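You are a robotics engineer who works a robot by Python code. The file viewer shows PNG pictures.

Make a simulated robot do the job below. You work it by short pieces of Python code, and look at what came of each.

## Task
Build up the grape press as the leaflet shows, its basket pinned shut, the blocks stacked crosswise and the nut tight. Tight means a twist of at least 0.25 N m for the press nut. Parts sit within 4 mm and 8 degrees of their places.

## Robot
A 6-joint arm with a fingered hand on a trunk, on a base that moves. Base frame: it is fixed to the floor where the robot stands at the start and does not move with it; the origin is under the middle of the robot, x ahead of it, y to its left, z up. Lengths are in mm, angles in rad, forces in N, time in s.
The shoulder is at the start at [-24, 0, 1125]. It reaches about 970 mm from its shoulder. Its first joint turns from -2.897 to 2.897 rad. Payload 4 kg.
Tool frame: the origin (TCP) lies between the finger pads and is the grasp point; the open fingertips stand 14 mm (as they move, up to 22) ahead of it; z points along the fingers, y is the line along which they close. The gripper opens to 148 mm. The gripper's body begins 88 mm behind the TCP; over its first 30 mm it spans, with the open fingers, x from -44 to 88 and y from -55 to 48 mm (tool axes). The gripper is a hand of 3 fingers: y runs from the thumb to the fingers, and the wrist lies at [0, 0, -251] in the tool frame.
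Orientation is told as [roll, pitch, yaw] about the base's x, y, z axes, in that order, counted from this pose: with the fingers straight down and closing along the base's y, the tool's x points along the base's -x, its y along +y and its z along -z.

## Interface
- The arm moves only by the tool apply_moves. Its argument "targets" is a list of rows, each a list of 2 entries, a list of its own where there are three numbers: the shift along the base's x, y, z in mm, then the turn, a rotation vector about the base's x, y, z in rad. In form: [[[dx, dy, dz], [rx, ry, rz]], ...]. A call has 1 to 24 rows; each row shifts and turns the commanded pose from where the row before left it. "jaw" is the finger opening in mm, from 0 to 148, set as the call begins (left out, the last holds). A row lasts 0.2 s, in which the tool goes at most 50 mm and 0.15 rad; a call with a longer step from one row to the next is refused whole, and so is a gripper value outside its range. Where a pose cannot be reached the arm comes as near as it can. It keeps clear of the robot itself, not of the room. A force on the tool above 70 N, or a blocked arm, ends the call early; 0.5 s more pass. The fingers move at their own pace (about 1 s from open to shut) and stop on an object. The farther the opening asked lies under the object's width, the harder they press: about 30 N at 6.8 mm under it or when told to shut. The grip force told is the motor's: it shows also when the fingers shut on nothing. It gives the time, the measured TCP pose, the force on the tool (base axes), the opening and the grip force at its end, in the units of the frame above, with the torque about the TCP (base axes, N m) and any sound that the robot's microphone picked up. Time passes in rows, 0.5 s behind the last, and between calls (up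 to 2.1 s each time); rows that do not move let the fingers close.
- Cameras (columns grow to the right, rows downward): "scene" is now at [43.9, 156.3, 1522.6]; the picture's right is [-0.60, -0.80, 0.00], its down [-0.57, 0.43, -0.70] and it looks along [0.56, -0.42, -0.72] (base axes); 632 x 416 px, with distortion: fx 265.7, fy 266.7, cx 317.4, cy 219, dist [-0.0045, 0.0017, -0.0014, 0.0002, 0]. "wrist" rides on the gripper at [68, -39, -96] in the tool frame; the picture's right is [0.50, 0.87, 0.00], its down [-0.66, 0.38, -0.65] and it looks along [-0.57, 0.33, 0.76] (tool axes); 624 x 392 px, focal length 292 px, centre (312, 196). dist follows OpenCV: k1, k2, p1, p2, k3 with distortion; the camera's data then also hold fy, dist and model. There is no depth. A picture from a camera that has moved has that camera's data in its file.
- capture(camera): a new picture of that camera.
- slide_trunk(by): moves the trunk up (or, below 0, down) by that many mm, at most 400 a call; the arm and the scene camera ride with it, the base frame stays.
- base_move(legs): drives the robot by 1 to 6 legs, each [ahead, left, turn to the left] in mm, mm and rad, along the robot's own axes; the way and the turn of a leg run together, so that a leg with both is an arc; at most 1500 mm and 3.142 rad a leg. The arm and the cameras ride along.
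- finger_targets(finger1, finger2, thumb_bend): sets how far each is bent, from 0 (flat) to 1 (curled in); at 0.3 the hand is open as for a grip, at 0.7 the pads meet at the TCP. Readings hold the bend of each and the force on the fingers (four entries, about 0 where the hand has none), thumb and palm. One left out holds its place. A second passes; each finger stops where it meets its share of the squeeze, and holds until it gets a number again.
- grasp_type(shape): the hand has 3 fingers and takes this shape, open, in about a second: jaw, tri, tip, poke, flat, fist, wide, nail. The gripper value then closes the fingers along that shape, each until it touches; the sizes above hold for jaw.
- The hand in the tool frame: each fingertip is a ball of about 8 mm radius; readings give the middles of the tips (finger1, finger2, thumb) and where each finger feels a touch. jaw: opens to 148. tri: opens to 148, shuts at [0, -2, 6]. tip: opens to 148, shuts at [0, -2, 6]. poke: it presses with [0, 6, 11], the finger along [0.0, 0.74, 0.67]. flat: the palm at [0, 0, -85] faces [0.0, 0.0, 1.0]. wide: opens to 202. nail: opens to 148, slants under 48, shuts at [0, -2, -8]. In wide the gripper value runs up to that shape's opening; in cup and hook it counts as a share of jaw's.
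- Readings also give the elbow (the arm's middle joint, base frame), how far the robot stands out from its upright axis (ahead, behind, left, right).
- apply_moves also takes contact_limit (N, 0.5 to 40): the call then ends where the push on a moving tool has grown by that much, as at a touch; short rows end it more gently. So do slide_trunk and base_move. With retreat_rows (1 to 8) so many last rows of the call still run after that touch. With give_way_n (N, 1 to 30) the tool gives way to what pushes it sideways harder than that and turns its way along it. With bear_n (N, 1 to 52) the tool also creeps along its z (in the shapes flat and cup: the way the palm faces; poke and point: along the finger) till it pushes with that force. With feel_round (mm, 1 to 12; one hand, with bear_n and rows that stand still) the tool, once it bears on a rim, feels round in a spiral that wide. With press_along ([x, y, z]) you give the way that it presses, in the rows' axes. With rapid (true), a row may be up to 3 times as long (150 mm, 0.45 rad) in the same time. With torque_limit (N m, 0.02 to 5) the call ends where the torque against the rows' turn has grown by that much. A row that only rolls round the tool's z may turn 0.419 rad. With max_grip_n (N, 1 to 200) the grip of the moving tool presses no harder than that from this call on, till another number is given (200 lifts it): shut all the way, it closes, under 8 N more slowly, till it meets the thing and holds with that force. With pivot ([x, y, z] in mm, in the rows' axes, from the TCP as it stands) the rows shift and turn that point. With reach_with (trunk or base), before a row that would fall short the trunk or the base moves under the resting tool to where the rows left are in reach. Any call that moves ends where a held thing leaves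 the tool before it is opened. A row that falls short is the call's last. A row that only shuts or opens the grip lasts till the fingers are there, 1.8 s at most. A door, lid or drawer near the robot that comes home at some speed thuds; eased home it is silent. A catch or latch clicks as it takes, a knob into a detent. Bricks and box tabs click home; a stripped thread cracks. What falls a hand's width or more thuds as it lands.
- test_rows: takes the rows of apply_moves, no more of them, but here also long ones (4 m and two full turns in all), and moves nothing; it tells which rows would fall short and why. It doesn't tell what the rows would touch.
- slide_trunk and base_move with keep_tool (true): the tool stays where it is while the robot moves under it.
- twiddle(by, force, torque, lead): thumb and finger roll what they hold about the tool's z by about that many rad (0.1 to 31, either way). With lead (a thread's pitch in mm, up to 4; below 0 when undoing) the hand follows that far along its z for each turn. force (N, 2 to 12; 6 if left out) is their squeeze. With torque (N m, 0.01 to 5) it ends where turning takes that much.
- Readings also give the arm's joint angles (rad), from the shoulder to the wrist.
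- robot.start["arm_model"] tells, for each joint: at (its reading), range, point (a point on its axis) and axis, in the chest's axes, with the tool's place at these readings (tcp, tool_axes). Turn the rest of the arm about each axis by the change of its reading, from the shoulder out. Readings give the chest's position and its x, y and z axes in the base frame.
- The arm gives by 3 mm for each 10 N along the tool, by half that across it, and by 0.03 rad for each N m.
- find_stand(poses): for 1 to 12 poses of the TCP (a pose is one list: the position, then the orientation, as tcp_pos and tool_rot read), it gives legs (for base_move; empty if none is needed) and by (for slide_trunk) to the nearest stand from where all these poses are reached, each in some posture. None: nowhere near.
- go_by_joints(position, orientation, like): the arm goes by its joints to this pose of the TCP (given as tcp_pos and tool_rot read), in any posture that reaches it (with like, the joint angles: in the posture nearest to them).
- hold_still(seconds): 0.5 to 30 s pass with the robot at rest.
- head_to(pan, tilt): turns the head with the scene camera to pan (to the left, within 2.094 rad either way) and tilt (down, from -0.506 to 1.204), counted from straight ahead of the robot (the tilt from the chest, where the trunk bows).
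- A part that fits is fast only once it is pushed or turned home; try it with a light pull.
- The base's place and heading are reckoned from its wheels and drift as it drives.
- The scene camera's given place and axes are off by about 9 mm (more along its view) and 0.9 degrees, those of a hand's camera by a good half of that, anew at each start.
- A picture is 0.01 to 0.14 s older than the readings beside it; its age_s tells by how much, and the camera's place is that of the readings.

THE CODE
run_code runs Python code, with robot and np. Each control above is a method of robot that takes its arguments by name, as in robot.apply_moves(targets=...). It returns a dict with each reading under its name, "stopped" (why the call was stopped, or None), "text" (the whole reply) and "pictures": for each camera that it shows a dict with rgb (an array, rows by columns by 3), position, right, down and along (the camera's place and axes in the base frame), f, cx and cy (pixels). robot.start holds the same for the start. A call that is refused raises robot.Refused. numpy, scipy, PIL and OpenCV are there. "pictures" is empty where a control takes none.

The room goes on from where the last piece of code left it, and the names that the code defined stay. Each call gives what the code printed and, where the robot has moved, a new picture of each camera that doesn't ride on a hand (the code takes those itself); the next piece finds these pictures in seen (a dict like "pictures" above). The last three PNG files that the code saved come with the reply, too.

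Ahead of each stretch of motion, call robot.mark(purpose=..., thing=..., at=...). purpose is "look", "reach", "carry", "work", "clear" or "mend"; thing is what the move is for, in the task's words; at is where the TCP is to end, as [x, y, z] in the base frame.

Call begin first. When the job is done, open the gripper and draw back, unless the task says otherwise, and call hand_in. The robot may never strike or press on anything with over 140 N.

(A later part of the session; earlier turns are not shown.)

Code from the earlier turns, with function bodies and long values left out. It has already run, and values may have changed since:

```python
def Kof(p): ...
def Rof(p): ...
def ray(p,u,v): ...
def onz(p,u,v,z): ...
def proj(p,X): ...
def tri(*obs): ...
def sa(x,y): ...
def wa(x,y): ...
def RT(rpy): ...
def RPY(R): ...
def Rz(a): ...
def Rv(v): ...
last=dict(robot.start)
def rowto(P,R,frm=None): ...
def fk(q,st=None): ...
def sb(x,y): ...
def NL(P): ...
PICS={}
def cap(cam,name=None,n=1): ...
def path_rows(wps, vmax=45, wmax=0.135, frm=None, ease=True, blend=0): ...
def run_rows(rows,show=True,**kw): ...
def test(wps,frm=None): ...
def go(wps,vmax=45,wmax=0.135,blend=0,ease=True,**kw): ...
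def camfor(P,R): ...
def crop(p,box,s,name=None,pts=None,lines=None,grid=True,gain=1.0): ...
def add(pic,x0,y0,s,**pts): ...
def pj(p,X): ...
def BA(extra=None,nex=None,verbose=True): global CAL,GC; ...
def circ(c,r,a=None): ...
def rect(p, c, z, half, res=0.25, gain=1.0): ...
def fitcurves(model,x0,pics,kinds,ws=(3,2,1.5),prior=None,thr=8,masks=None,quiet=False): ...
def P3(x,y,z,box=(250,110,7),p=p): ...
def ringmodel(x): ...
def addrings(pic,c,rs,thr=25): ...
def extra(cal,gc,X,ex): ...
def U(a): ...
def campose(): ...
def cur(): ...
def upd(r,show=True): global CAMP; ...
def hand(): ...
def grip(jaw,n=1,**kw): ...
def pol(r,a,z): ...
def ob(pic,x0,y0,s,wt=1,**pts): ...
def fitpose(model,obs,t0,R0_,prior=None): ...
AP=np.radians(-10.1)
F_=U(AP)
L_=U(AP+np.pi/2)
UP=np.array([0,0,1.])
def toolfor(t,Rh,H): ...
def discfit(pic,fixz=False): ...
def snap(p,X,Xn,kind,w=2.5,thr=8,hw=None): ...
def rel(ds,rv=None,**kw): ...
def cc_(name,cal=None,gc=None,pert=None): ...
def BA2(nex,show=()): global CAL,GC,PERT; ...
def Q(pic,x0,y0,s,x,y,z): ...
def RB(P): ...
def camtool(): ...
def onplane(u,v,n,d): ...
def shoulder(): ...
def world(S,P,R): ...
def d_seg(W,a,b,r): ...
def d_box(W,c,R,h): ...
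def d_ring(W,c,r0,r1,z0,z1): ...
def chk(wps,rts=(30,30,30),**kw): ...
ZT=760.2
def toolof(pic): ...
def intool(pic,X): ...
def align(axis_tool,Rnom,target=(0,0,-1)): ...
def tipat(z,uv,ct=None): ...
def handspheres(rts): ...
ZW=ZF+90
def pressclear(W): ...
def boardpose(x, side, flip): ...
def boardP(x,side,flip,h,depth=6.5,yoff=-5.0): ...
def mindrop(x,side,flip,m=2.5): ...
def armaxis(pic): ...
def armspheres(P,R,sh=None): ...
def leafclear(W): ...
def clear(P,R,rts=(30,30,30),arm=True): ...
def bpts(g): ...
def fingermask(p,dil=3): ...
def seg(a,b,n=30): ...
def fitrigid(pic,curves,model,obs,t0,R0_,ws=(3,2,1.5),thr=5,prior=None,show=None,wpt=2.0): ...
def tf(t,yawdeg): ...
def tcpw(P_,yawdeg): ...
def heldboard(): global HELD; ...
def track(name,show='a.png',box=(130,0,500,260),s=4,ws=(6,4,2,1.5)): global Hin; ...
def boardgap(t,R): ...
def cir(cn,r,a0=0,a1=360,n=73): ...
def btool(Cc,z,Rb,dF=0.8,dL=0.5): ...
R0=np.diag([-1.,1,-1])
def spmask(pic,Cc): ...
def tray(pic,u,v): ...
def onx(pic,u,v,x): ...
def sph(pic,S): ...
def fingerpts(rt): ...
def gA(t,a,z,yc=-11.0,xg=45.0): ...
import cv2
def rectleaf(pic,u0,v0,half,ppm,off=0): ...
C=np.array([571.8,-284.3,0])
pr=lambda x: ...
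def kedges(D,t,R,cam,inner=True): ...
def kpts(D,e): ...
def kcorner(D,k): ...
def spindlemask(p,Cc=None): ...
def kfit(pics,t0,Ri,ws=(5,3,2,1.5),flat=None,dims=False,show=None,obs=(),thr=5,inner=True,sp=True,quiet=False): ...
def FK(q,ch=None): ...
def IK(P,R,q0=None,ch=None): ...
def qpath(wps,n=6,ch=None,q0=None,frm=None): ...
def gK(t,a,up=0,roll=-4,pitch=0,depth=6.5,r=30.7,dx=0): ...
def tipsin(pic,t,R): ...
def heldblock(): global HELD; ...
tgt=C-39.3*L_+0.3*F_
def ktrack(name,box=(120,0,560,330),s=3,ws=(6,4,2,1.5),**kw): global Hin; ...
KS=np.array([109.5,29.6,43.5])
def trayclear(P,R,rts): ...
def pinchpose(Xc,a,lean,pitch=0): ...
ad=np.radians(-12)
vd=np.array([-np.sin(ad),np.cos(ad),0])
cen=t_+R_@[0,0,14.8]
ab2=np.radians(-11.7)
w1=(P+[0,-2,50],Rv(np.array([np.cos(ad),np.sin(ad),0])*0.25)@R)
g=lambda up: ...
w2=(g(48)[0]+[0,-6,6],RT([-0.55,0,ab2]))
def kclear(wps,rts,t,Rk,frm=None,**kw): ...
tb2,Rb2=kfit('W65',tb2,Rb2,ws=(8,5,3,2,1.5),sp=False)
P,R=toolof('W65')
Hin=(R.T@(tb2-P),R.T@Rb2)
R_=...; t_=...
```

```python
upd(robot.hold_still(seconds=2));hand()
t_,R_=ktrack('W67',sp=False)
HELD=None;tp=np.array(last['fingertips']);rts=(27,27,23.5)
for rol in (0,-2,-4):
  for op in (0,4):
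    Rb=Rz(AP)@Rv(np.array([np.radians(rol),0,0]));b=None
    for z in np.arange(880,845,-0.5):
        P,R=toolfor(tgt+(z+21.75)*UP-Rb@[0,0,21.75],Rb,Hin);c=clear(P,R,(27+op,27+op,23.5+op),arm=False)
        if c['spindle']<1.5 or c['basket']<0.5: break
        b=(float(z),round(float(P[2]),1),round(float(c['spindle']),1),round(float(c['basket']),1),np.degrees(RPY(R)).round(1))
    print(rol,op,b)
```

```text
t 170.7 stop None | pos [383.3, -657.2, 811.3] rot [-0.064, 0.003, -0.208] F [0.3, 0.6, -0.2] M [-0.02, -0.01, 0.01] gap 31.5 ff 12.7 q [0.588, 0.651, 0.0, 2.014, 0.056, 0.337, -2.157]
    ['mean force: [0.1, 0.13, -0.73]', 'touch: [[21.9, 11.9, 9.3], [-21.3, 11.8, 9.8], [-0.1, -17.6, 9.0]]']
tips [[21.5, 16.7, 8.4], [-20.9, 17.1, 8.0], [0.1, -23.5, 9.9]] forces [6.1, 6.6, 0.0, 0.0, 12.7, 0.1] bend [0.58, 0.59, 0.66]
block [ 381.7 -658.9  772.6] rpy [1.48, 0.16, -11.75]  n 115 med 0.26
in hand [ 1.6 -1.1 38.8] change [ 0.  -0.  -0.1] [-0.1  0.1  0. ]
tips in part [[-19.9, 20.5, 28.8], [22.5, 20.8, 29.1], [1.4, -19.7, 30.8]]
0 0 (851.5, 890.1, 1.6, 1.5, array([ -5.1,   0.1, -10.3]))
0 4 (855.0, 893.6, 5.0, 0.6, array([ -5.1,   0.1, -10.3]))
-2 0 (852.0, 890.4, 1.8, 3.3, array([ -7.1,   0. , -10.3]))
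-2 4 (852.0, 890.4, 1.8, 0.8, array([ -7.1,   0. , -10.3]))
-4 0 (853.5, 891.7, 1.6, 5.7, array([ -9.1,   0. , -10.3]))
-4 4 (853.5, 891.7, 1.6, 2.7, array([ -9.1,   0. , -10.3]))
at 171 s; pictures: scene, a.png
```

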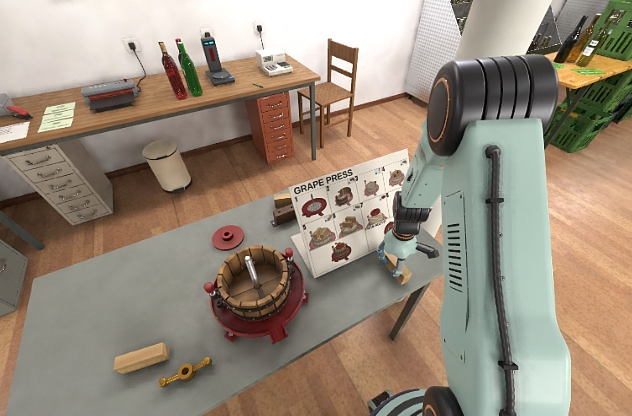

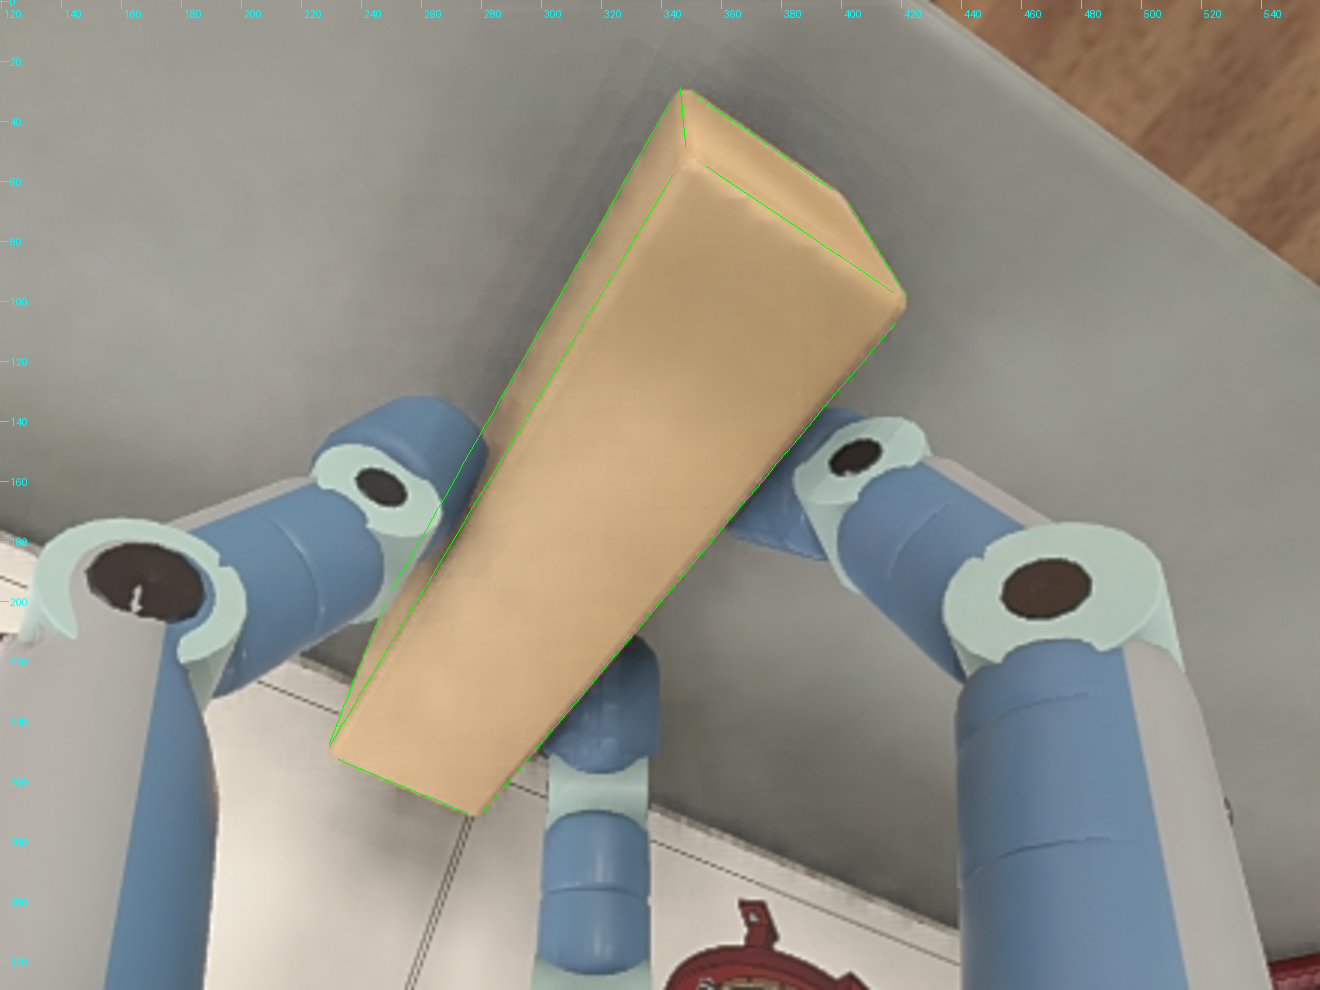

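```python
heldblock();rts=(27,27,23.5);Rk=Rz(AP)
wps=[toolfor(np.array([400,-610,815.]),Rz(ab2),Hin),toolfor(np.array([470,-450,935.]),Rk,Hin),toolfor(tgt-14*L_-15*F_+960*UP,Rk,Hin),toolfor(tgt-1*L_+908*UP,Rk,Hin)]
chk(wps,rts,blend=14)
r=go(wps,vmax=34,blend=14);hand()
t_,R_=ktrack('W68',box=(0,0,624,392),s=2)
```

```text
{'leaf': 34, 'spindle': 14, 'basket': 9, 'pins': 18, 'table': 20, 'reach': 415} max reach 514
t 174.5 stop None | pos [566.5, -321.1, 946.4] rot [-0.091, -0.001, -0.174] F [-1.3, 0.0, -1.6] M [0.03, -0.02, -0.02] gap 31.5 ff 13.2 q [-0.241, 0.461, 0.0, 1.778, -0.164, 0.803, -1.201]
    ['touch: [[22.3, 12.7, 8.3], [-21.2, 11.9, 8.5], [-0.7, -17.7, 9.5]]', "joints allow a turn about the tool's z of: [4.189, -1.745]"]
tips [[21.5, 16.7, 8.4], [-20.9, 17.1, 8.0], [0.1, -23.5, 9.9]] forces [5.9, 6.6, 0.0, 0.0, 12.6, 0.0] bend [0.58, 0.59, 0.66]
block [ 565.  -324.8  906.9] rpy [-0.37, -0.1, -9.86]  n 117 med 0.19
in hand [ 1.5 -1.4 38.6] change [-0.1 -0.2 -0.2] [ 0.3 -0.1 -0. ]
tips in part [[-19.9, 20.6, 28.7], [22.5, 20.9, 29.0], [1.4, -19.7, 30.5]]
at 175 s; pictures: scene, a.png
```

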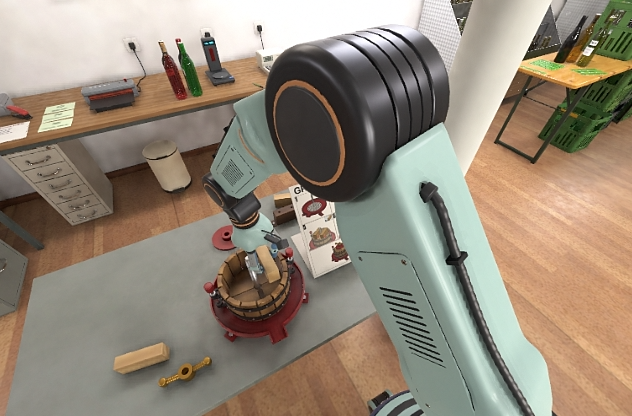

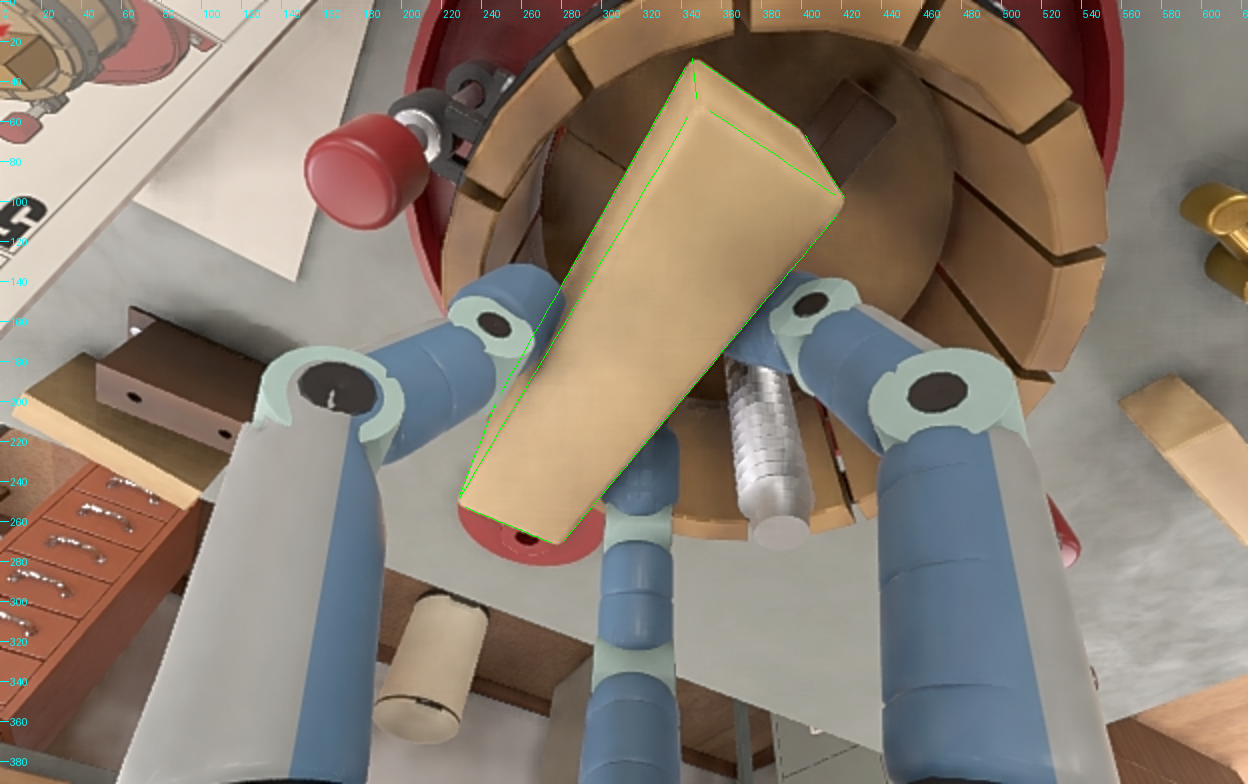

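```python
def presscurves(x,a=None):
    c=np.array([x[0],x[1],0]);dz=x[2];A_=np.linspace
    return [circ(c+(970+dz)*UP,5.45),circ(c-1.8*F_-1.2*L_+(834.5+dz)*UP,76.2,AP+A_(np.pi/2+.03,1.5*np.pi-.03,90)),circ(c-0.8*F_+1.0*L_+(834.5+dz)*UP,76.2,AP+A_(-np.pi/2+.03,np.pi/2-.03,90))]
def occl(pic,blocks=()):
    p=cc_(pic);m=fingermask(p).astype(np.uint8)
    for t,R in blocks:
        X=np.array([kcorner(KS+[5,5,5],a+b+c)-[0,0,2.5] for a in 'pm' for b in 'pm' for c in 'tb'])@R.T+t;cv2.fillConvexPoly(m,cv2.convexHull(pj(p,X).astype(np.int32)),1)
    return m>0
def locate(pic,x0,blocks=(),use=(0,1),show=None,ws=(6,4,2,1.5)):
    m=occl(pic,blocks)
    x=fitcurves(lambda x:[presscurves(x)[i] for i in use],x0,[pic],['e']*3,ws=ws,thr=4,prior=lambda x:[x[2]*0.3],masks=lambda ip,j,o:~m[o[:,2].round().astype(int).clip(0,391),o[:,1].round().astype(int).clip(0,623)])
    if show:
        c=cc_(pic);cb=np.r_[x[:2],ZW+x[2]]+1.7*F_
        crop(PICS[pic],show[0],show[1],'a.png',gain=1.4,lines=[pj(c,k) for k in presscurves(x)+[circ(cb,80),circ(cb,92)]])
    return x
x=locate('W68',[C[0],C[1],0],[(t_,R_)],show=((200,0,580,300),3.5))
print('block rel',((t_-np.r_[x[:2],0])@np.c_[F_,L_,UP]).round(1))
```

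```text
fit [571.09, -283.47, 0.31] n 144 med 0.12
block rel [  1.3 -41.8 906.9]
at 175 s; pictures: a.png
```

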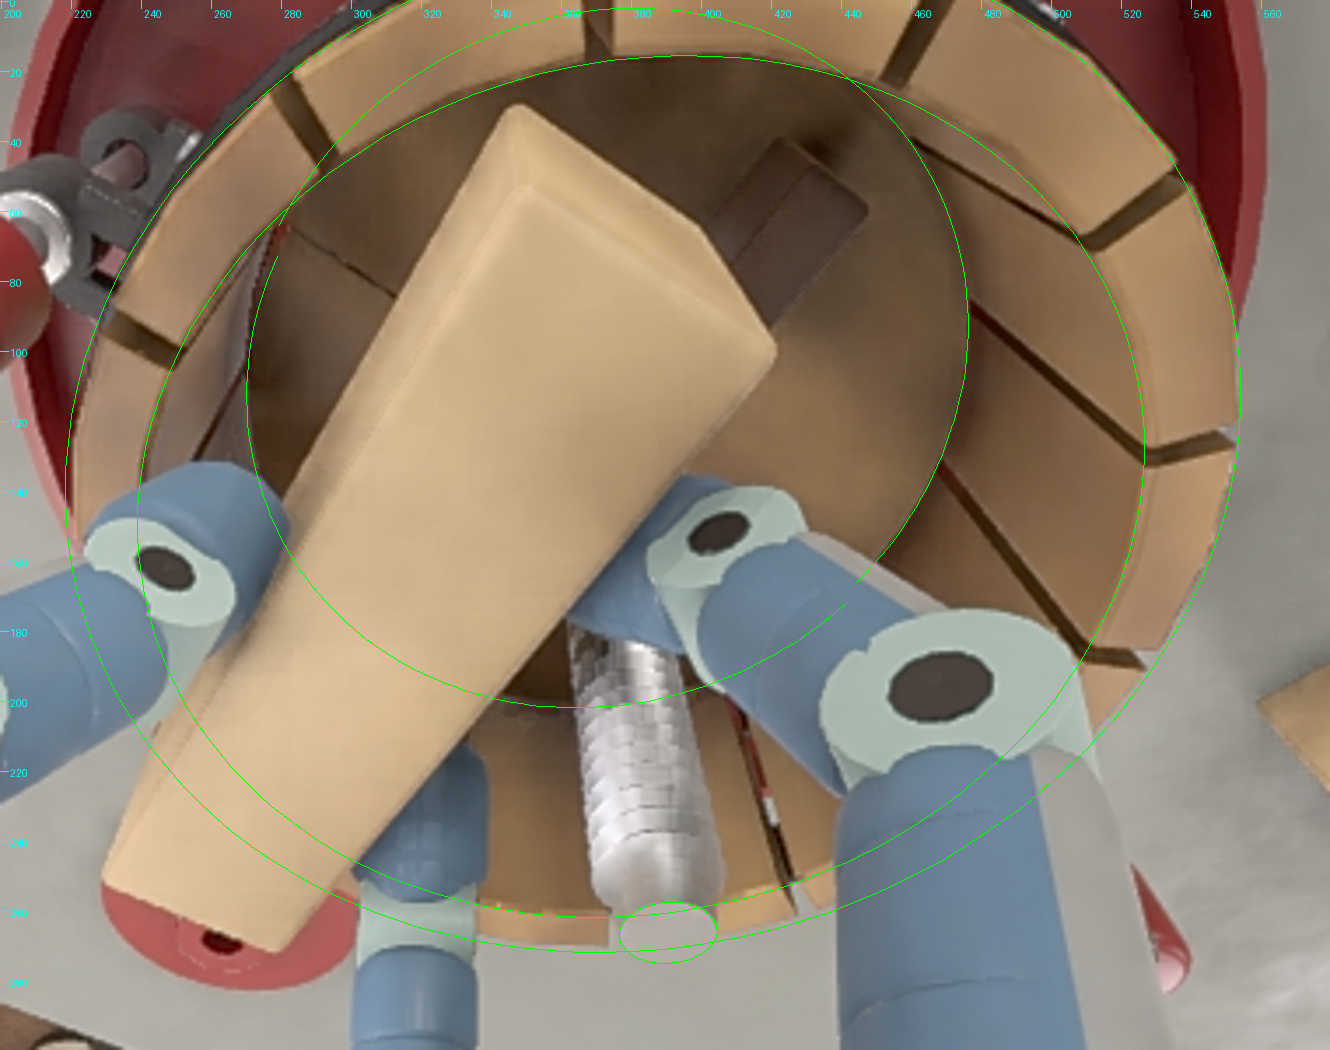

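```python
Cp=np.r_[x[:2],0];Rb=Rz(AP)@Rv(np.array([-0.006,0,0]))
tg=Cp-38.4*L_+0.8*F_
wps=[toolfor(tg+904*UP,Rb,Hin),toolfor(tg+855.5*UP,Rb,Hin)]
r=go(wps,vmax=5.2,wmax=0.04,contact_limit=2.0);hand()
t_,R_=ktrack('W69',box=(0,0,624,392),s=2)
x=locate('W69',x,[(t_,R_)],show=((100,0,624,392),2.4))
print('block rel',((t_-np.r_[x[:2],0])@np.c_[F_,L_,UP]).round(1))
```

```text
t 177.5 stop None | pos [565.8, -317.9, 893.4] rot [-0.088, -0.002, -0.183] F [-0.1, 1.0, -1.4] M [-0.02, -0.03, -0.01] gap 31.5 ff 12.8 q [-0.244, 0.553, 0.0, 1.796, -0.183, 0.695, -1.161]
    ['touch: [[21.4, 12.1, 8.7], [-21.1, 12.1, 8.9], [-0.2, -17.1, 9.1]]', "joints allow a turn about the tool's z of: [4.189, -1.745]"]
tips [[21.9, 17.5, 9.0], [-20.9, 17.1, 8.0], [0.1, -23.5, 9.9]] forces [5.9, 6.5, 0.0, 0.1, 12.7, 0.0] bend [0.58, 0.59, 0.66]
block [ 564.7 -322.1  857. ] rpy [-0.36, -0.33, -10.44]  n 116 med 0.11
in hand [ 1.4 -1.4 38.7] change [-0.1  0.   0.1] [-0.  -0.2  0.1]
tips in part [[-20.3, 21.3, 28.1], [22.5, 20.9, 28.9], [1.4, -19.7, 30.5]]
fit [570.54, -283.25, 0.28] n 32 med 0.25
block rel [  1.1 -39.2 857. ]
at 178 s; pictures: scene, a.png
```

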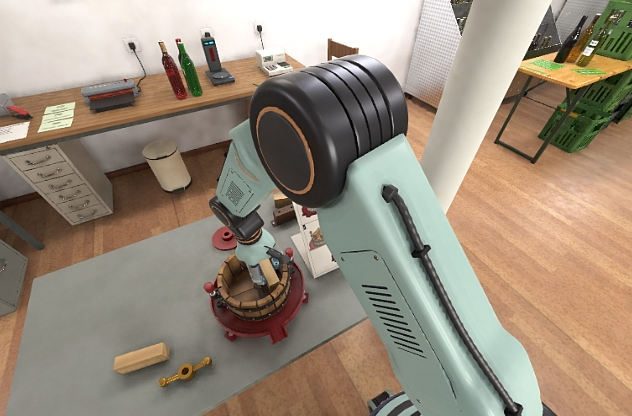

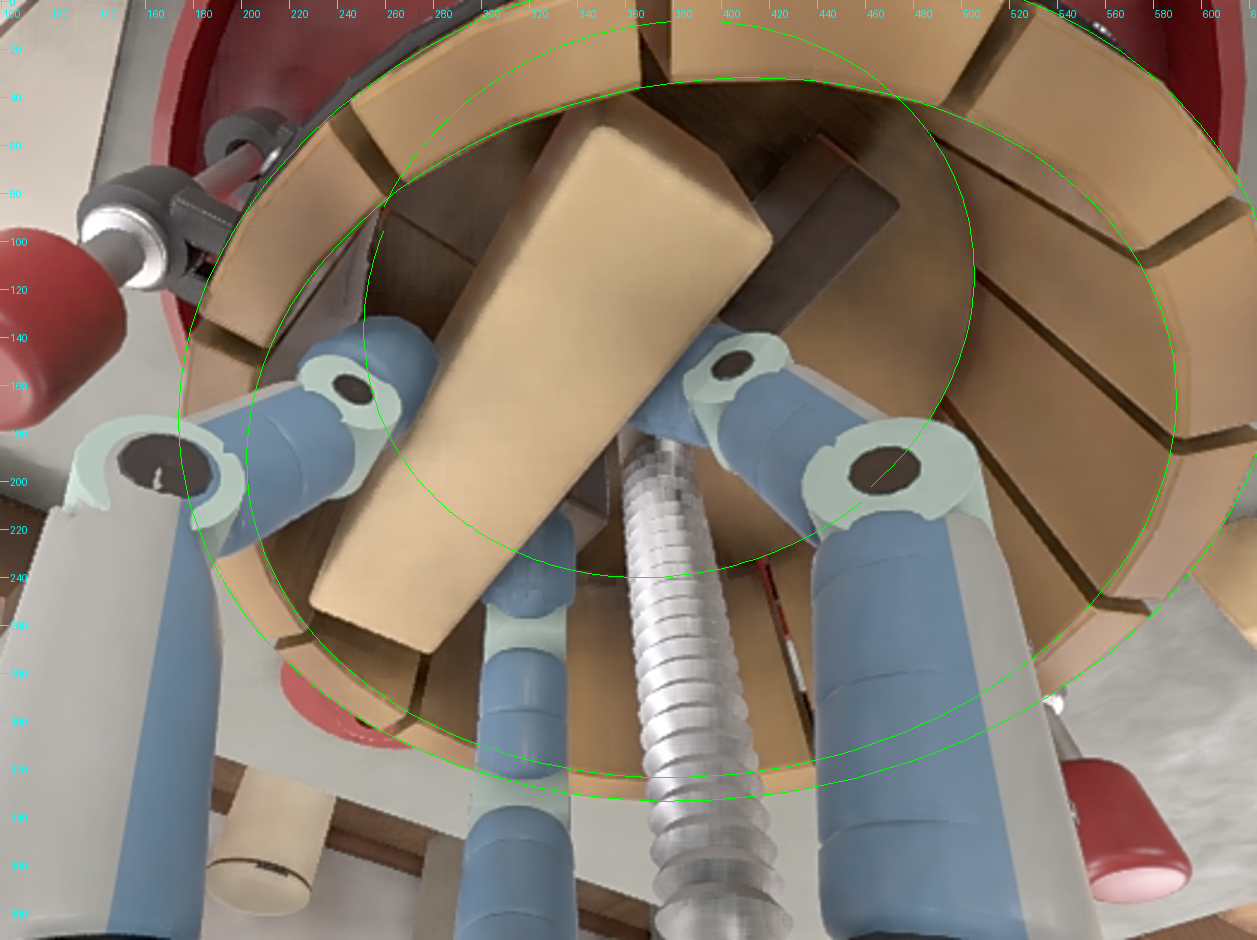

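```python
robot.mark(purpose='clear',thing='first block',at=[float(v) for v in cur()[0]+[0,0,110]])
r=upd(robot.finger_targets(finger1=0.53,finger2=0.535,thumb_bend=0.595));hand();HELD=None
cap('wrist','W70',6)
tk1,Rk1=kfit('W70',np.r_[t_[:2],834.5],Rz(AP),ws=(8,6,4,2,1.5),flat=834.5,show=('b.png',(180,20,460,260),4))
x=locate('W70',x,[(tk1,Rk1)],show=((100,0,624,392),2.4))
print('block rel',((tk1-np.r_[x[:2],0])@np.c_[F_,L_,UP]).round(1))
```

```text
t 178.5 stop None | pos [565.8, -317.9, 893.8] rot [-0.088, -0.002, -0.183] F [0.6, -0.4, -0.5] M [0.0, 0.0, -0.04] gap 45.8 ff 0.0 q [-0.244, 0.552, 0.0, 1.796, -0.183, 0.696, -1.161]
    ['mean force: [-0.26, 0.19, -0.26]']
tips [[34.2, 20.1, 5.5], [-34.0, 19.5, 6.6], [0.0, -30.0, 6.2]] forces [0.0, 0.3, 0.0, 0.1, 0.0, 0.0] bend [0.53, 0.53, 0.59]
block [ 567.2 -320.5  835.7] rpy [-0.01, 0.0, -7.36]  n 143 med 0.21
fit [570.6, -283.38, 0.33] n 25 med 0.20
block rel [  3.2 -37.1 835.7]
at 179 s; pictures: scene, b.png, a.png
```

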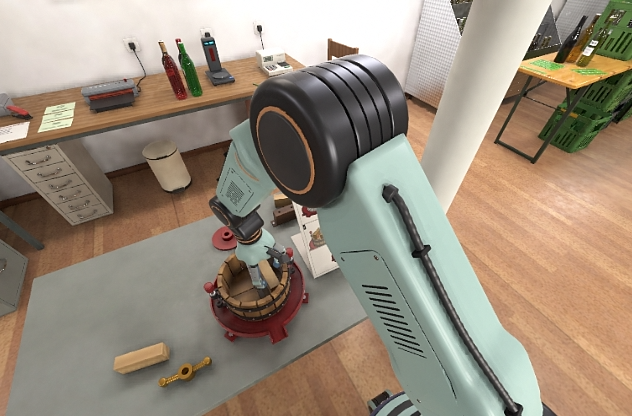

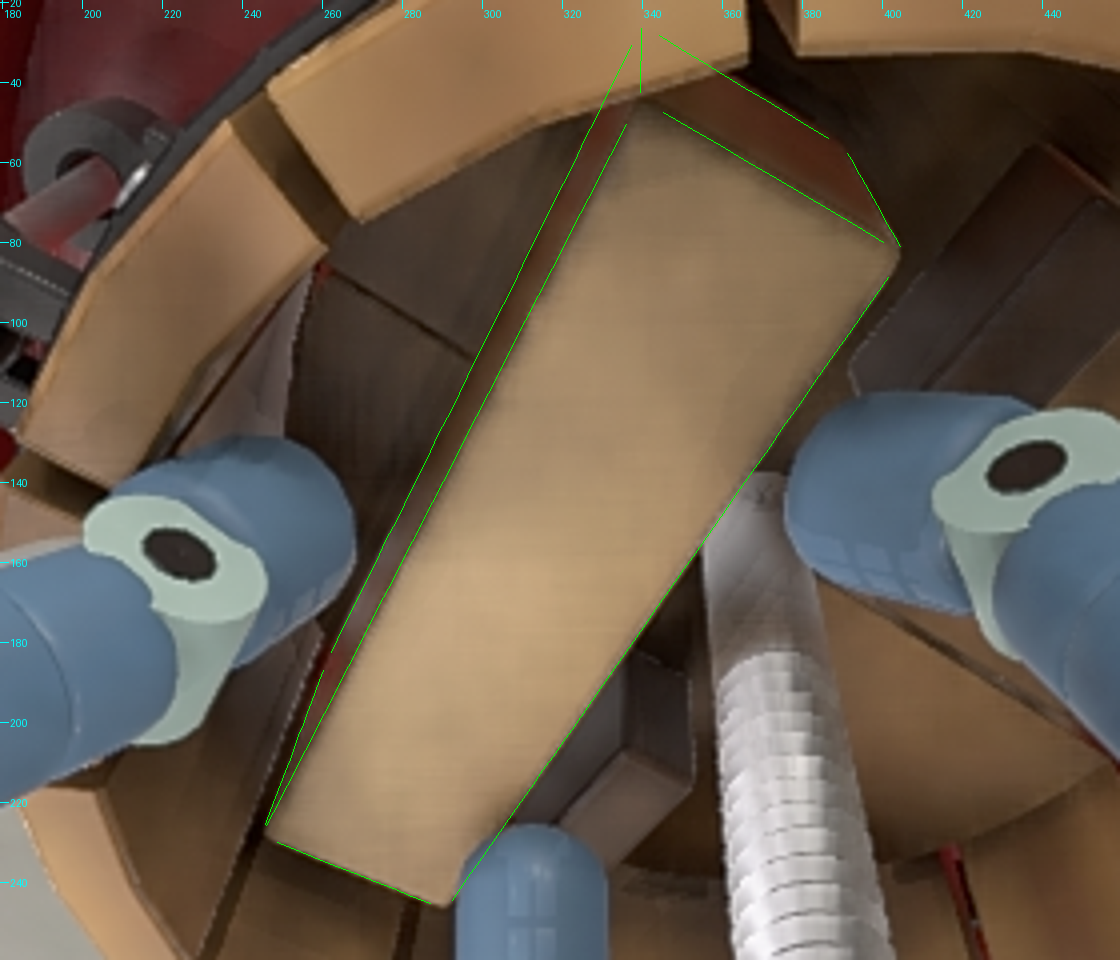

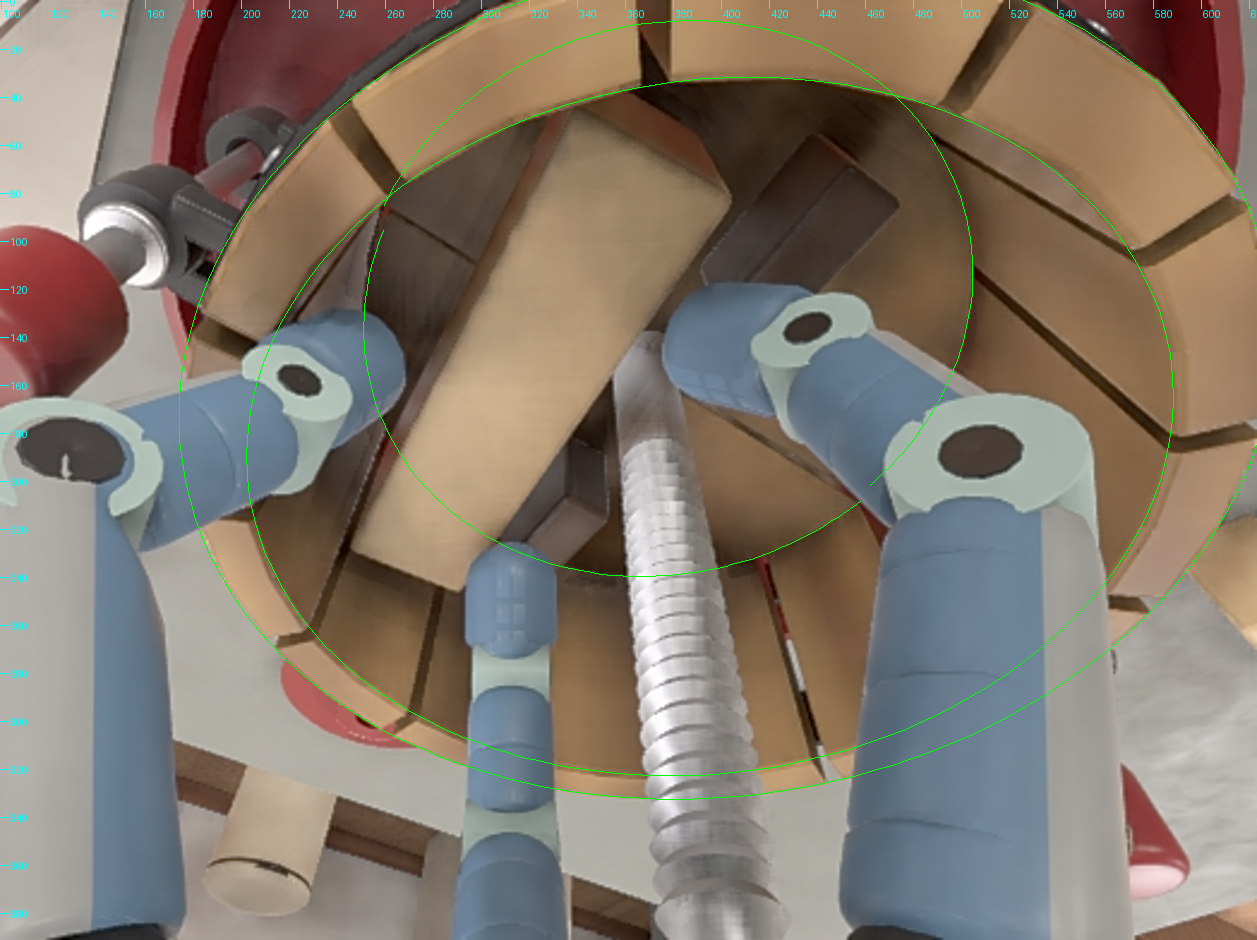

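```python
for D in ([109.5,29.6,43.5],[110,30,43],[110,30,44],[110,30,45],[110,29,44]):
    KD=np.array(D,float);out=[]
    for nm,t0,a in (('W52',[434.4,-446.4,ZT],-33.5),('W53',[433.8,-446.7,ZT],-33.4),('W64',[380.8,-665.9,ZT],-12.1),('W63',[381.9,-666,ZT],-11.7),('W46',[435.4,-446.6,ZT],-33.5),('W70',[567.2,-320.5,835],-7.4)):
        import io,contextlib
        s=io.StringIO()
        with contextlib.redirect_stdout(s): t,R=kfit(nm,np.array(t0),Rz(np.radians(a)),ws=(2.5,1.5),flat=t0[2],sp=False)
        out.append((round(float(t[2]),1),s.getvalue().split()[-1]))
    print(D,out,t.round(1))
KD=KS
crop(PICS['W70'],(330,110,450,260),7,'a.png',gain=1.5,lines=[pj(cc_('W70'),circ(np.r_[x[:2],z],8)) for z in (834.5,850)])
```

```text
[109.5, 29.6, 43.5] [(759.7, '0.15'), (760.3, '0.19'), (760.9, '0.14'), (761.0, '0.20'), (759.6, '0.19'), (835.7, '0.21')] [ 567.2 -320.5  835.7]
[110, 30, 43] [(759.3, '0.15'), (760.1, '0.19'), (760.7, '0.18'), (761.3, '0.27'), (759.5, '0.12'), (835.4, '0.22')] [ 567.6 -320.4  835.4]
[110, 30, 44] [(758.3, '0.16'), (759.1, '0.19'), (759.6, '0.20'), (760.0, '0.27'), (757.9, '0.26'), (834.4, '0.18')] [ 567.6 -320.4  834.4]
[110, 30, 45] [(757.3, '0.20'), (758.0, '0.24'), (758.6, '0.27'), (759.2, '0.22'), (757.3, '0.31'), (833.4, '0.19')] [ 567.6 -320.4  833.4]
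[110, 29, 44] [(761.7, '0.19'), (761.3, '0.21'), (761.7, '0.19'), (760.6, '0.09'), (759.3, '0.11'), (835.1, '0.25')] [ 567.4 -320.5  835.1]
at 179 s; pictures: a.png
```

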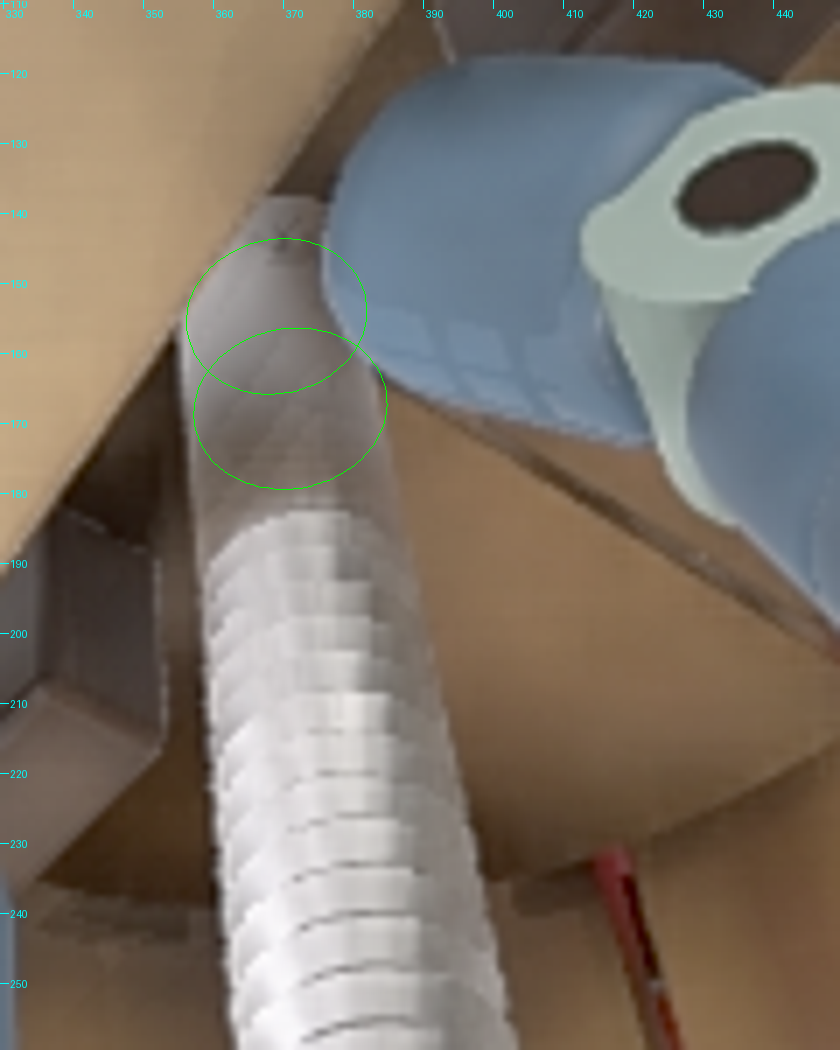

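```python
KD=KS=np.array([110,29.6,43.6]);Cp=np.r_[x[:2],0];tk1=np.array([567.4,-320.5,834.8]);ak=np.radians(-7.4)
def toppose(t,a,up,dy=5,roll=-5,r=30):
    Rk=Rz(a);R=Rk@Rv(np.array([np.radians(roll),0,0]))@R0;m=np.array(t)+Rk@np.array([0,dy,KS[2]+7.5+up]);return (m-R@np.array([0,r/2,6]),R)
w=toppose(tk1,ak,2);w2=toppose(np.r_[(Cp-39.4*L_)[:2],834.8],AP,-1)
print(w[0],cur()[0],[{k:round(float(v),1) for k,v in clear(*q,(30,30,8),arm=False).items()} for q in (w,w2)])
```

```text
[ 566.2 -329.8  895.2] [ 567.  -317.6  895.9] [{'leaf': 93.3, 'spindle': 7.8, 'basket': 6.1, 'pins': 8.5, 'table': 118.7, 'reach': 506.6}, {'leaf': 93.1, 'spindle': 4.3, 'basket': 2.5, 'pins': 4.7, 'table': 115.7, 'reach': 503.3}]
at 179 s; pictures: none, as the robot has not moved
```

```python
robot.mark(purpose='mend',thing='first block',at=[float(v) for v in w2[0]])
r=upd(robot.finger_targets(finger1=0.58,finger2=0.58,thumb_bend=0.70));hand()
w3=toppose(tk1,ak,-3.5)
r=go([w,w3],vmax=4,wmax=0.03,contact_limit=3.0,ease=False);hand()
cap('wrist','W71',6)
tk1,Rk1=kfit('W71',tk1,Rz(ak),ws=(6,4,2,1.5),flat=834.5,show=('b.png',(180,20,460,300),4));tipsin('W71',tk1,Rk1)
x=locate('W71',x,[(tk1,Rk1)],use=(1,2),show=((100,0,624,392),2.4))
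print('block rel',((tk1-np.r_[x[:2],0])@np.c_[F_,L_,UP]).round(1))
```

```text
t 179.7 stop None | pos [565.8, -317.8, 893.8] rot [-0.088, -0.002, -0.183] F [-0.2, 0.8, 0.4] M [0.02, -0.03, -0.02] gap 22.1 ff 0.3 q [-0.244, 0.552, 0.0, 1.794, -0.183, 0.696, -1.161]
    ['mean force: [0.13, 0.18, 0.23]']
tips [[27.6, 16.1, 6.4], [-27.8, 16.7, 6.3], [0.0, -6.8, 5.6]] forces [0.1, 0.4, 0.0, 0.0, 0.1, 0.0] bend [0.56, 0.57, 0.7]
t 181.0 stop stopped in row 4: the force on the tool changed by as much as was asked; the commanded pose now lies on the row's line, as far along as the tool got | pos [566.7, -323.3, 892.7] rot [-0.083, -0.002, -0.15] F [1.2, 3.7, 0.7] M [0.04, -0.02, -0.05] gap 21.1 ff 1.2 q [-0.23, 0.55, 0.0, 1.803, -0.18, 0.684, -1.211]
    ['touch: [[29.0, 11.2, 13.1], [-30.3, 10.6, 15.1], -]', "joints allow a turn about the tool's z of: [4.189, -1.745]", "stopped in row 4: the force on the tool changed by as much as was asked; the commanded pose now lies on the row's line, as far along as the tool got"]
tips [[27.8, 15.9, 5.7], [-27.9, 14.2, 5.7], [-0.4, -7.9, 5.8]] forces [2.1, 1.1, 0.1, 0.0, 0.1, 0.0] bend [0.57, 0.57, 0.7]
block [ 566.3 -323.6  834.1] rpy [-0.0, 0.0, -10.94]  n 45 med 0.26
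tips in part [[-28.8, 14.9, 51.9], [27.0, 15.6, 52.2], [0.4, -7.6, 53.9]]
fit [569.76, -283.84, -0.52] n 58 med 0.30
block rel [  3.6 -39.7 834.1]
at 181 s; pictures: scene, b.png, a.png
```

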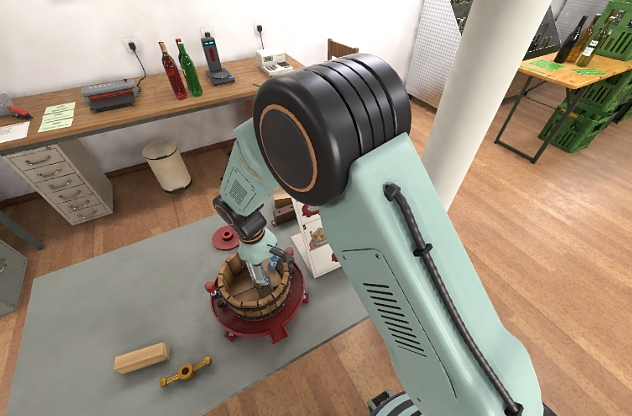

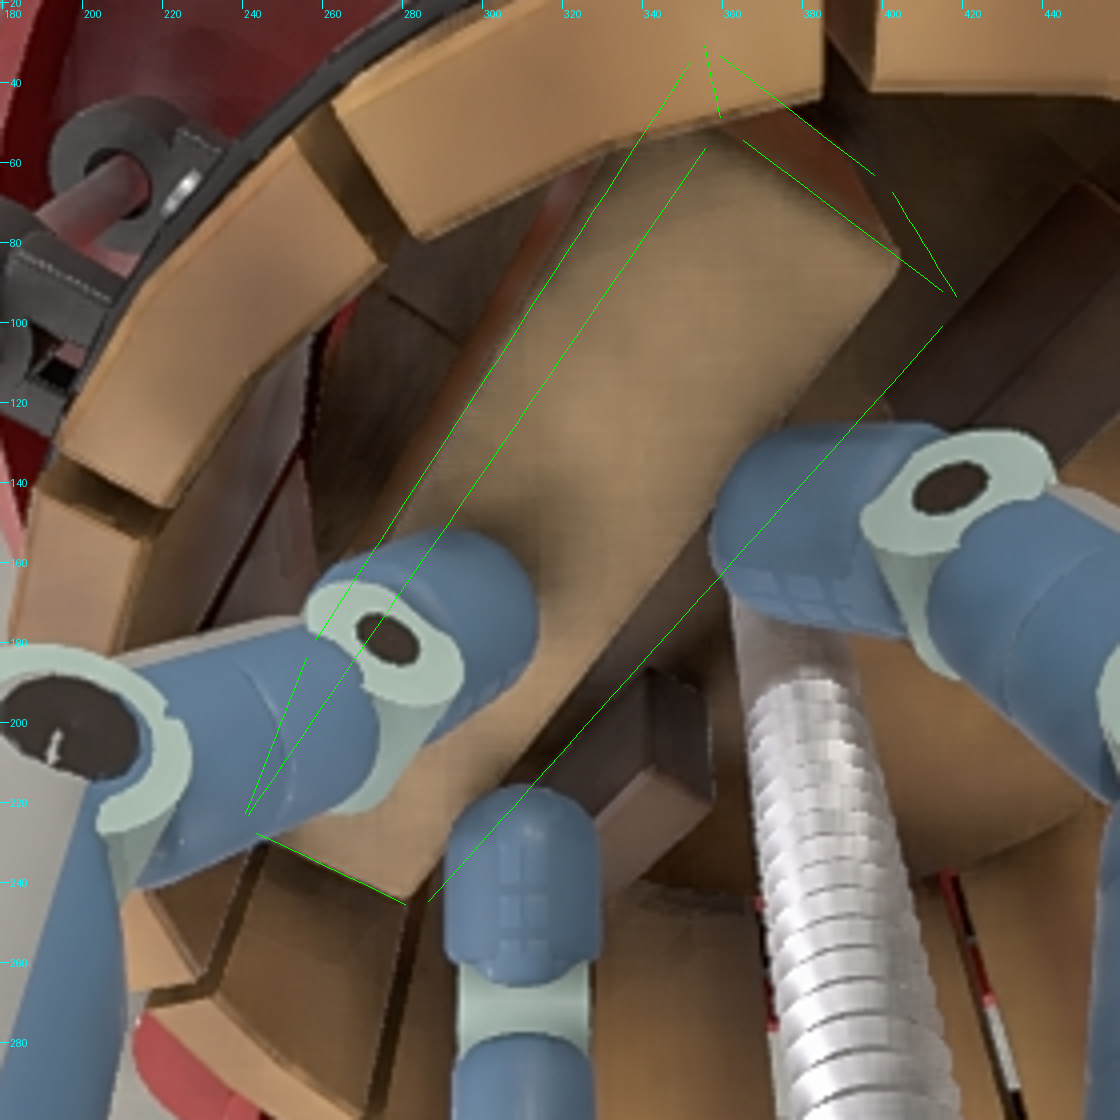

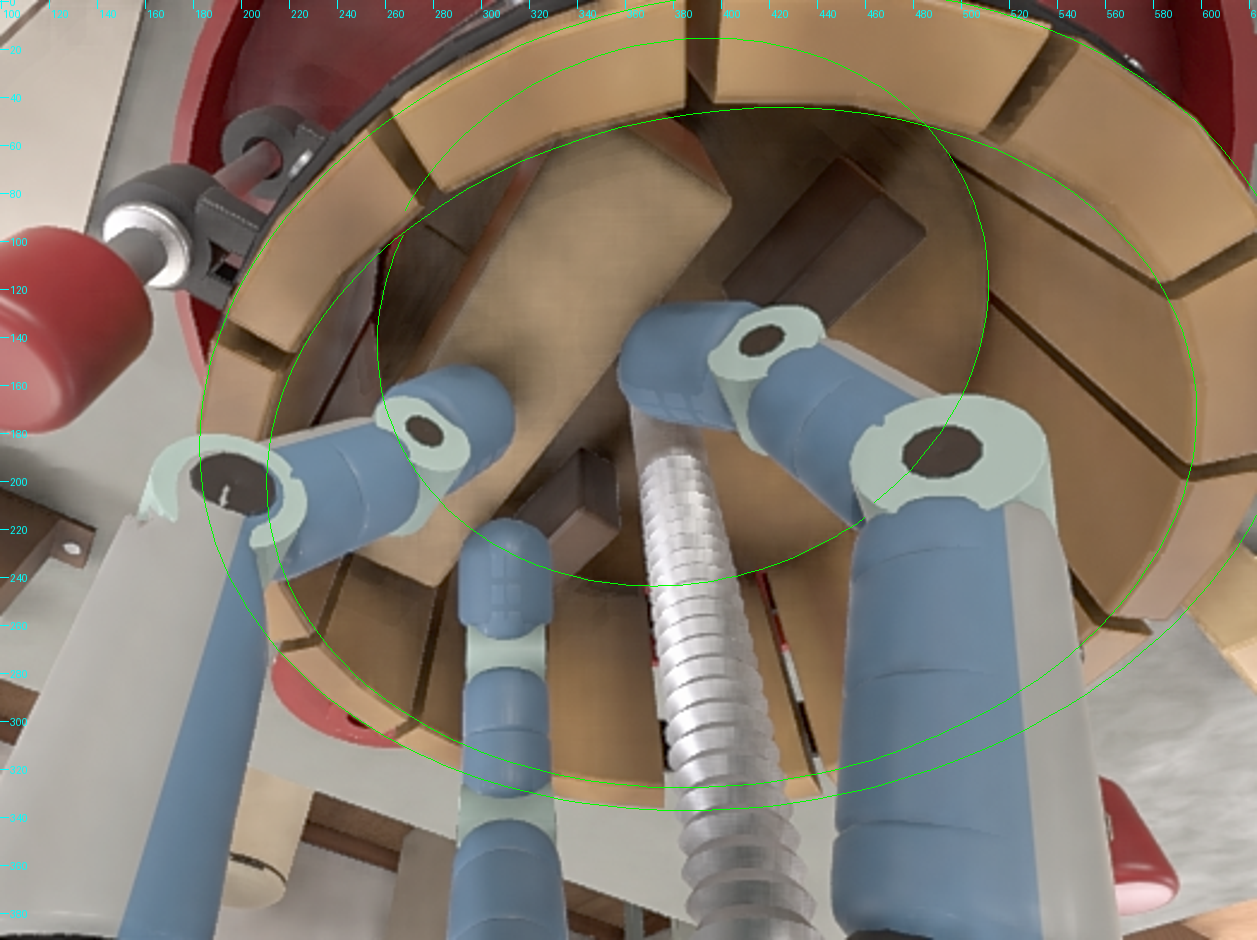

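```python
o=ob('W71',180,20,4,mpt=(903,257),ppt=(413,904))
for rol in (0,6):
    t_,R_=kfit('W71',tk1-2*L_,Rz(ak)@Rv(np.array([np.radians(rol),0,0])),ws=(0,),obs=o,flat=834.8 if rol==0 else None)
t_,R_=kfit('W71',tk1-2*L_,Rz(ak),ws=(0,),obs=o,flat=834.8)
t_,R_=kfit('W71',t_,R_,ws=(3,2,1.5),obs=o,thr=3,show=('b.png',(180,20,460,300),4));tipsin('W71',t_,R_)
print('block rel',((t_-np.r_[x[:2],0])@np.c_[F_,L_,UP]).round(1))
for nm,pts in (('W70',dict(g1=(360,224),g1b=(328,246),g2=(749,63),g2b=(799,53),seam=(97,484))),('W71',dict(g1=(419,243),g1b=(386,267),g2=(823,101),g2b=(876,93),seam=(166,510)))):
    cp=Cp if nm=='W70' else np.r_[x[:2],0]
    print(nm,{k:((Q(nm,180,20,4,*p,ZW)-cp)@np.c_[F_,L_]).round(1).tolist() for k,p in pts.items()})
```

```text
block [ 565.8 -328.3  834.2] rpy [-0.0, 0.0, -7.65]  n 10 med 0.04
block [ 566.4 -323.7  832.7] rpy [5.99, 0.08, -7.64]  n 7 med 0.00
block [ 565.8 -328.3  834.2] rpy [-0.0, 0.0, -7.65]  n 10 med 0.04
block [ 566.2 -328.   833.5] rpy [0.6, -0.1, -8.5]  n 98 med 0.16
tips in part [[-28.6, 21.0, 52.4], [27.1, 19.4, 52.6], [-0.3, -2.7, 54.6]]
block rel [  4.2 -44.1 833.5]
W70 {'g1': [-34.8, -71.2], 'g1b': [-31.8, -72.7], 'g2': [-60.1, -50.9], 'g2b': [-62.5, -48.1], 'seam': [0.3, -83.2]}
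W71 {'g1': [-34.9, -72.4], 'g1b': [-31.8, -73.8], 'g2': [-59.8, -52.3], 'g2b': [-62.2, -49.5], 'seam': [-0.3, -81.1]}
at 181 s; pictures: b.png
```

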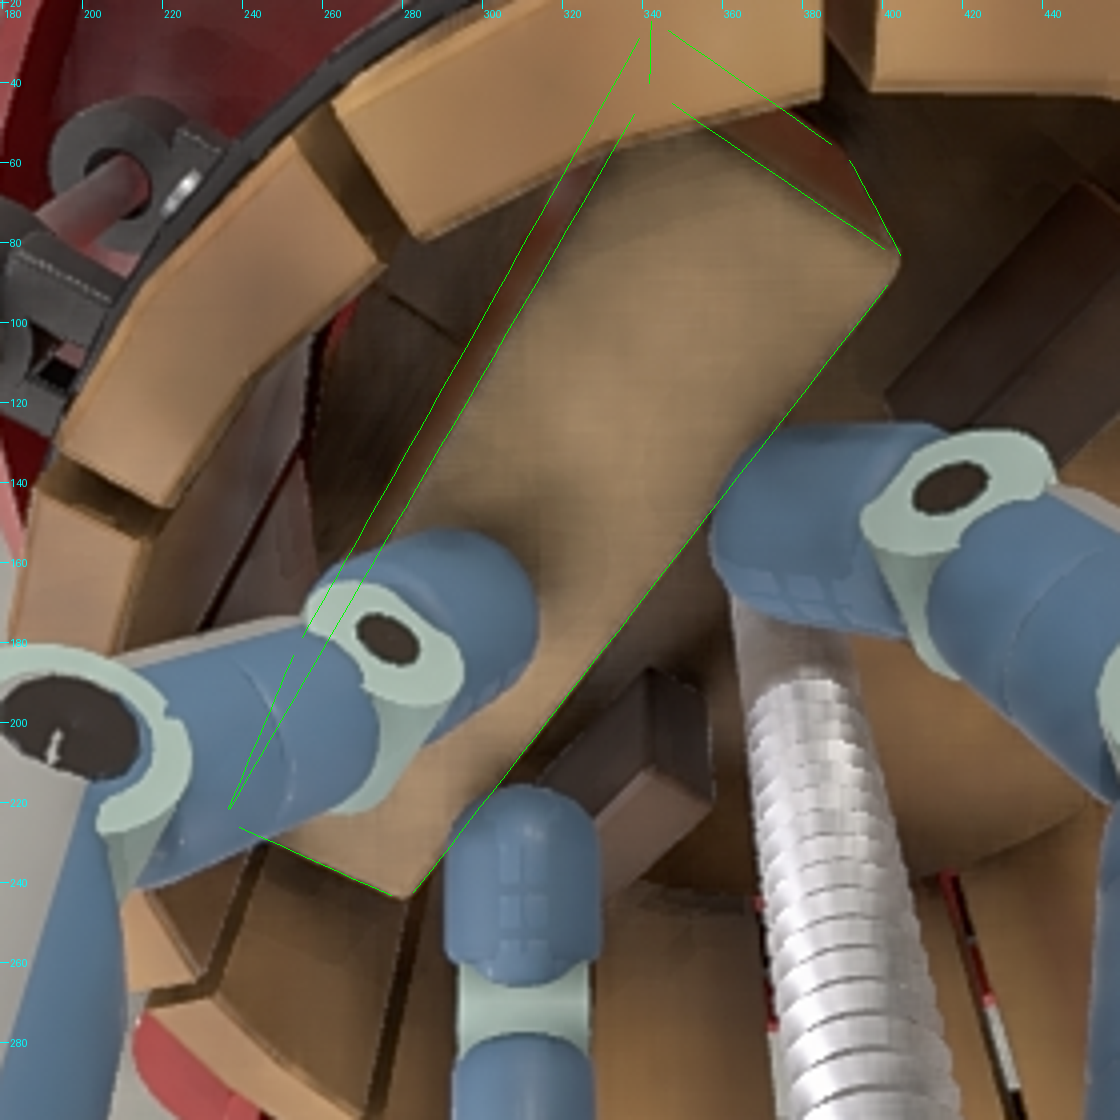

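```python
tk1=t_.copy();ak=np.arctan2(R_[1,0],R_[0,0]);Cp=np.r_[x[:2],0];ztop=tk1[2]+KS[2]+0.3
def top3(t,a,up,roll=-0.5):
    Rk=Rz(a);R=Rk@Rv(np.array([np.radians(roll),0,0]))@R0;m=np.r_[t[:2],ztop+10.3+up]+Rk@np.array([0,-3.6,0]);return (m-R@np.array([0,0,5.8]),R)
P,R=cur();w0=(P+[0,0.8,5],R);w1=top3(tk1,ak,3.5);w2=top3(tk1,ak,-3)
print(P,w1[0],{k:round(float(v),1) for k,v in clear(*top3(tk1,ak,0),(32,32,8),arm=False).items()})
r=go([w0,w1],vmax=5,wmax=0.04,contact_limit=5,ease=False);hand()
cap('wrist','W72',5)
t_,R_=kfit('W72',tk1,Rz(ak),ws=(4,3,2,1.5),thr=3,flat=834.5,show=('b.png',(180,20,460,300),4));tipsin('W72',t_,R_)
```

```text
[ 566.1 -322.8  893.1] [ 565.7 -331.5  897. ] {'leaf': 88.2, 'spindle': 8.7, 'basket': 1.9, 'pins': 1.8, 'table': 118.2, 'reach': 502.9}
t 182.0 stop stopped in row 3: the held thing left the tool; the commanded pose is now the measured one | pos [566.4, -324.5, 897.6] rot [-0.077, 0.0, -0.151] F [-0.7, 0.6, 0.4] M [-0.01, 0.03, -0.02] gap 21.6 ff 0.1 q [-0.225, 0.541, 0.0, 1.803, -0.164, 0.691, -1.229]
    ["joints allow a turn about the tool's z of: [4.189, -1.745]", 'stopped in row 3: the held thing left the tool; the commanded pose is now the measured one']
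tips [[28.2, 15.3, 6.2], [-28.2, 16.8, 6.0], [-0.4, -7.9, 5.8]] forces [0.0, 0.1, 0.0, 0.1, 0.0, 0.0] bend [0.57, 0.57, 0.7]
block [ 566.4 -328.3  834. ] rpy [0.0, 0.0, -8.6]  n 97 med 0.09
tips in part [[-29.5, 18.7, 56.7], [26.9, 20.2, 56.7], [-0.9, -4.4, 58.8]]
at 182 s; pictures: scene, b.png
```

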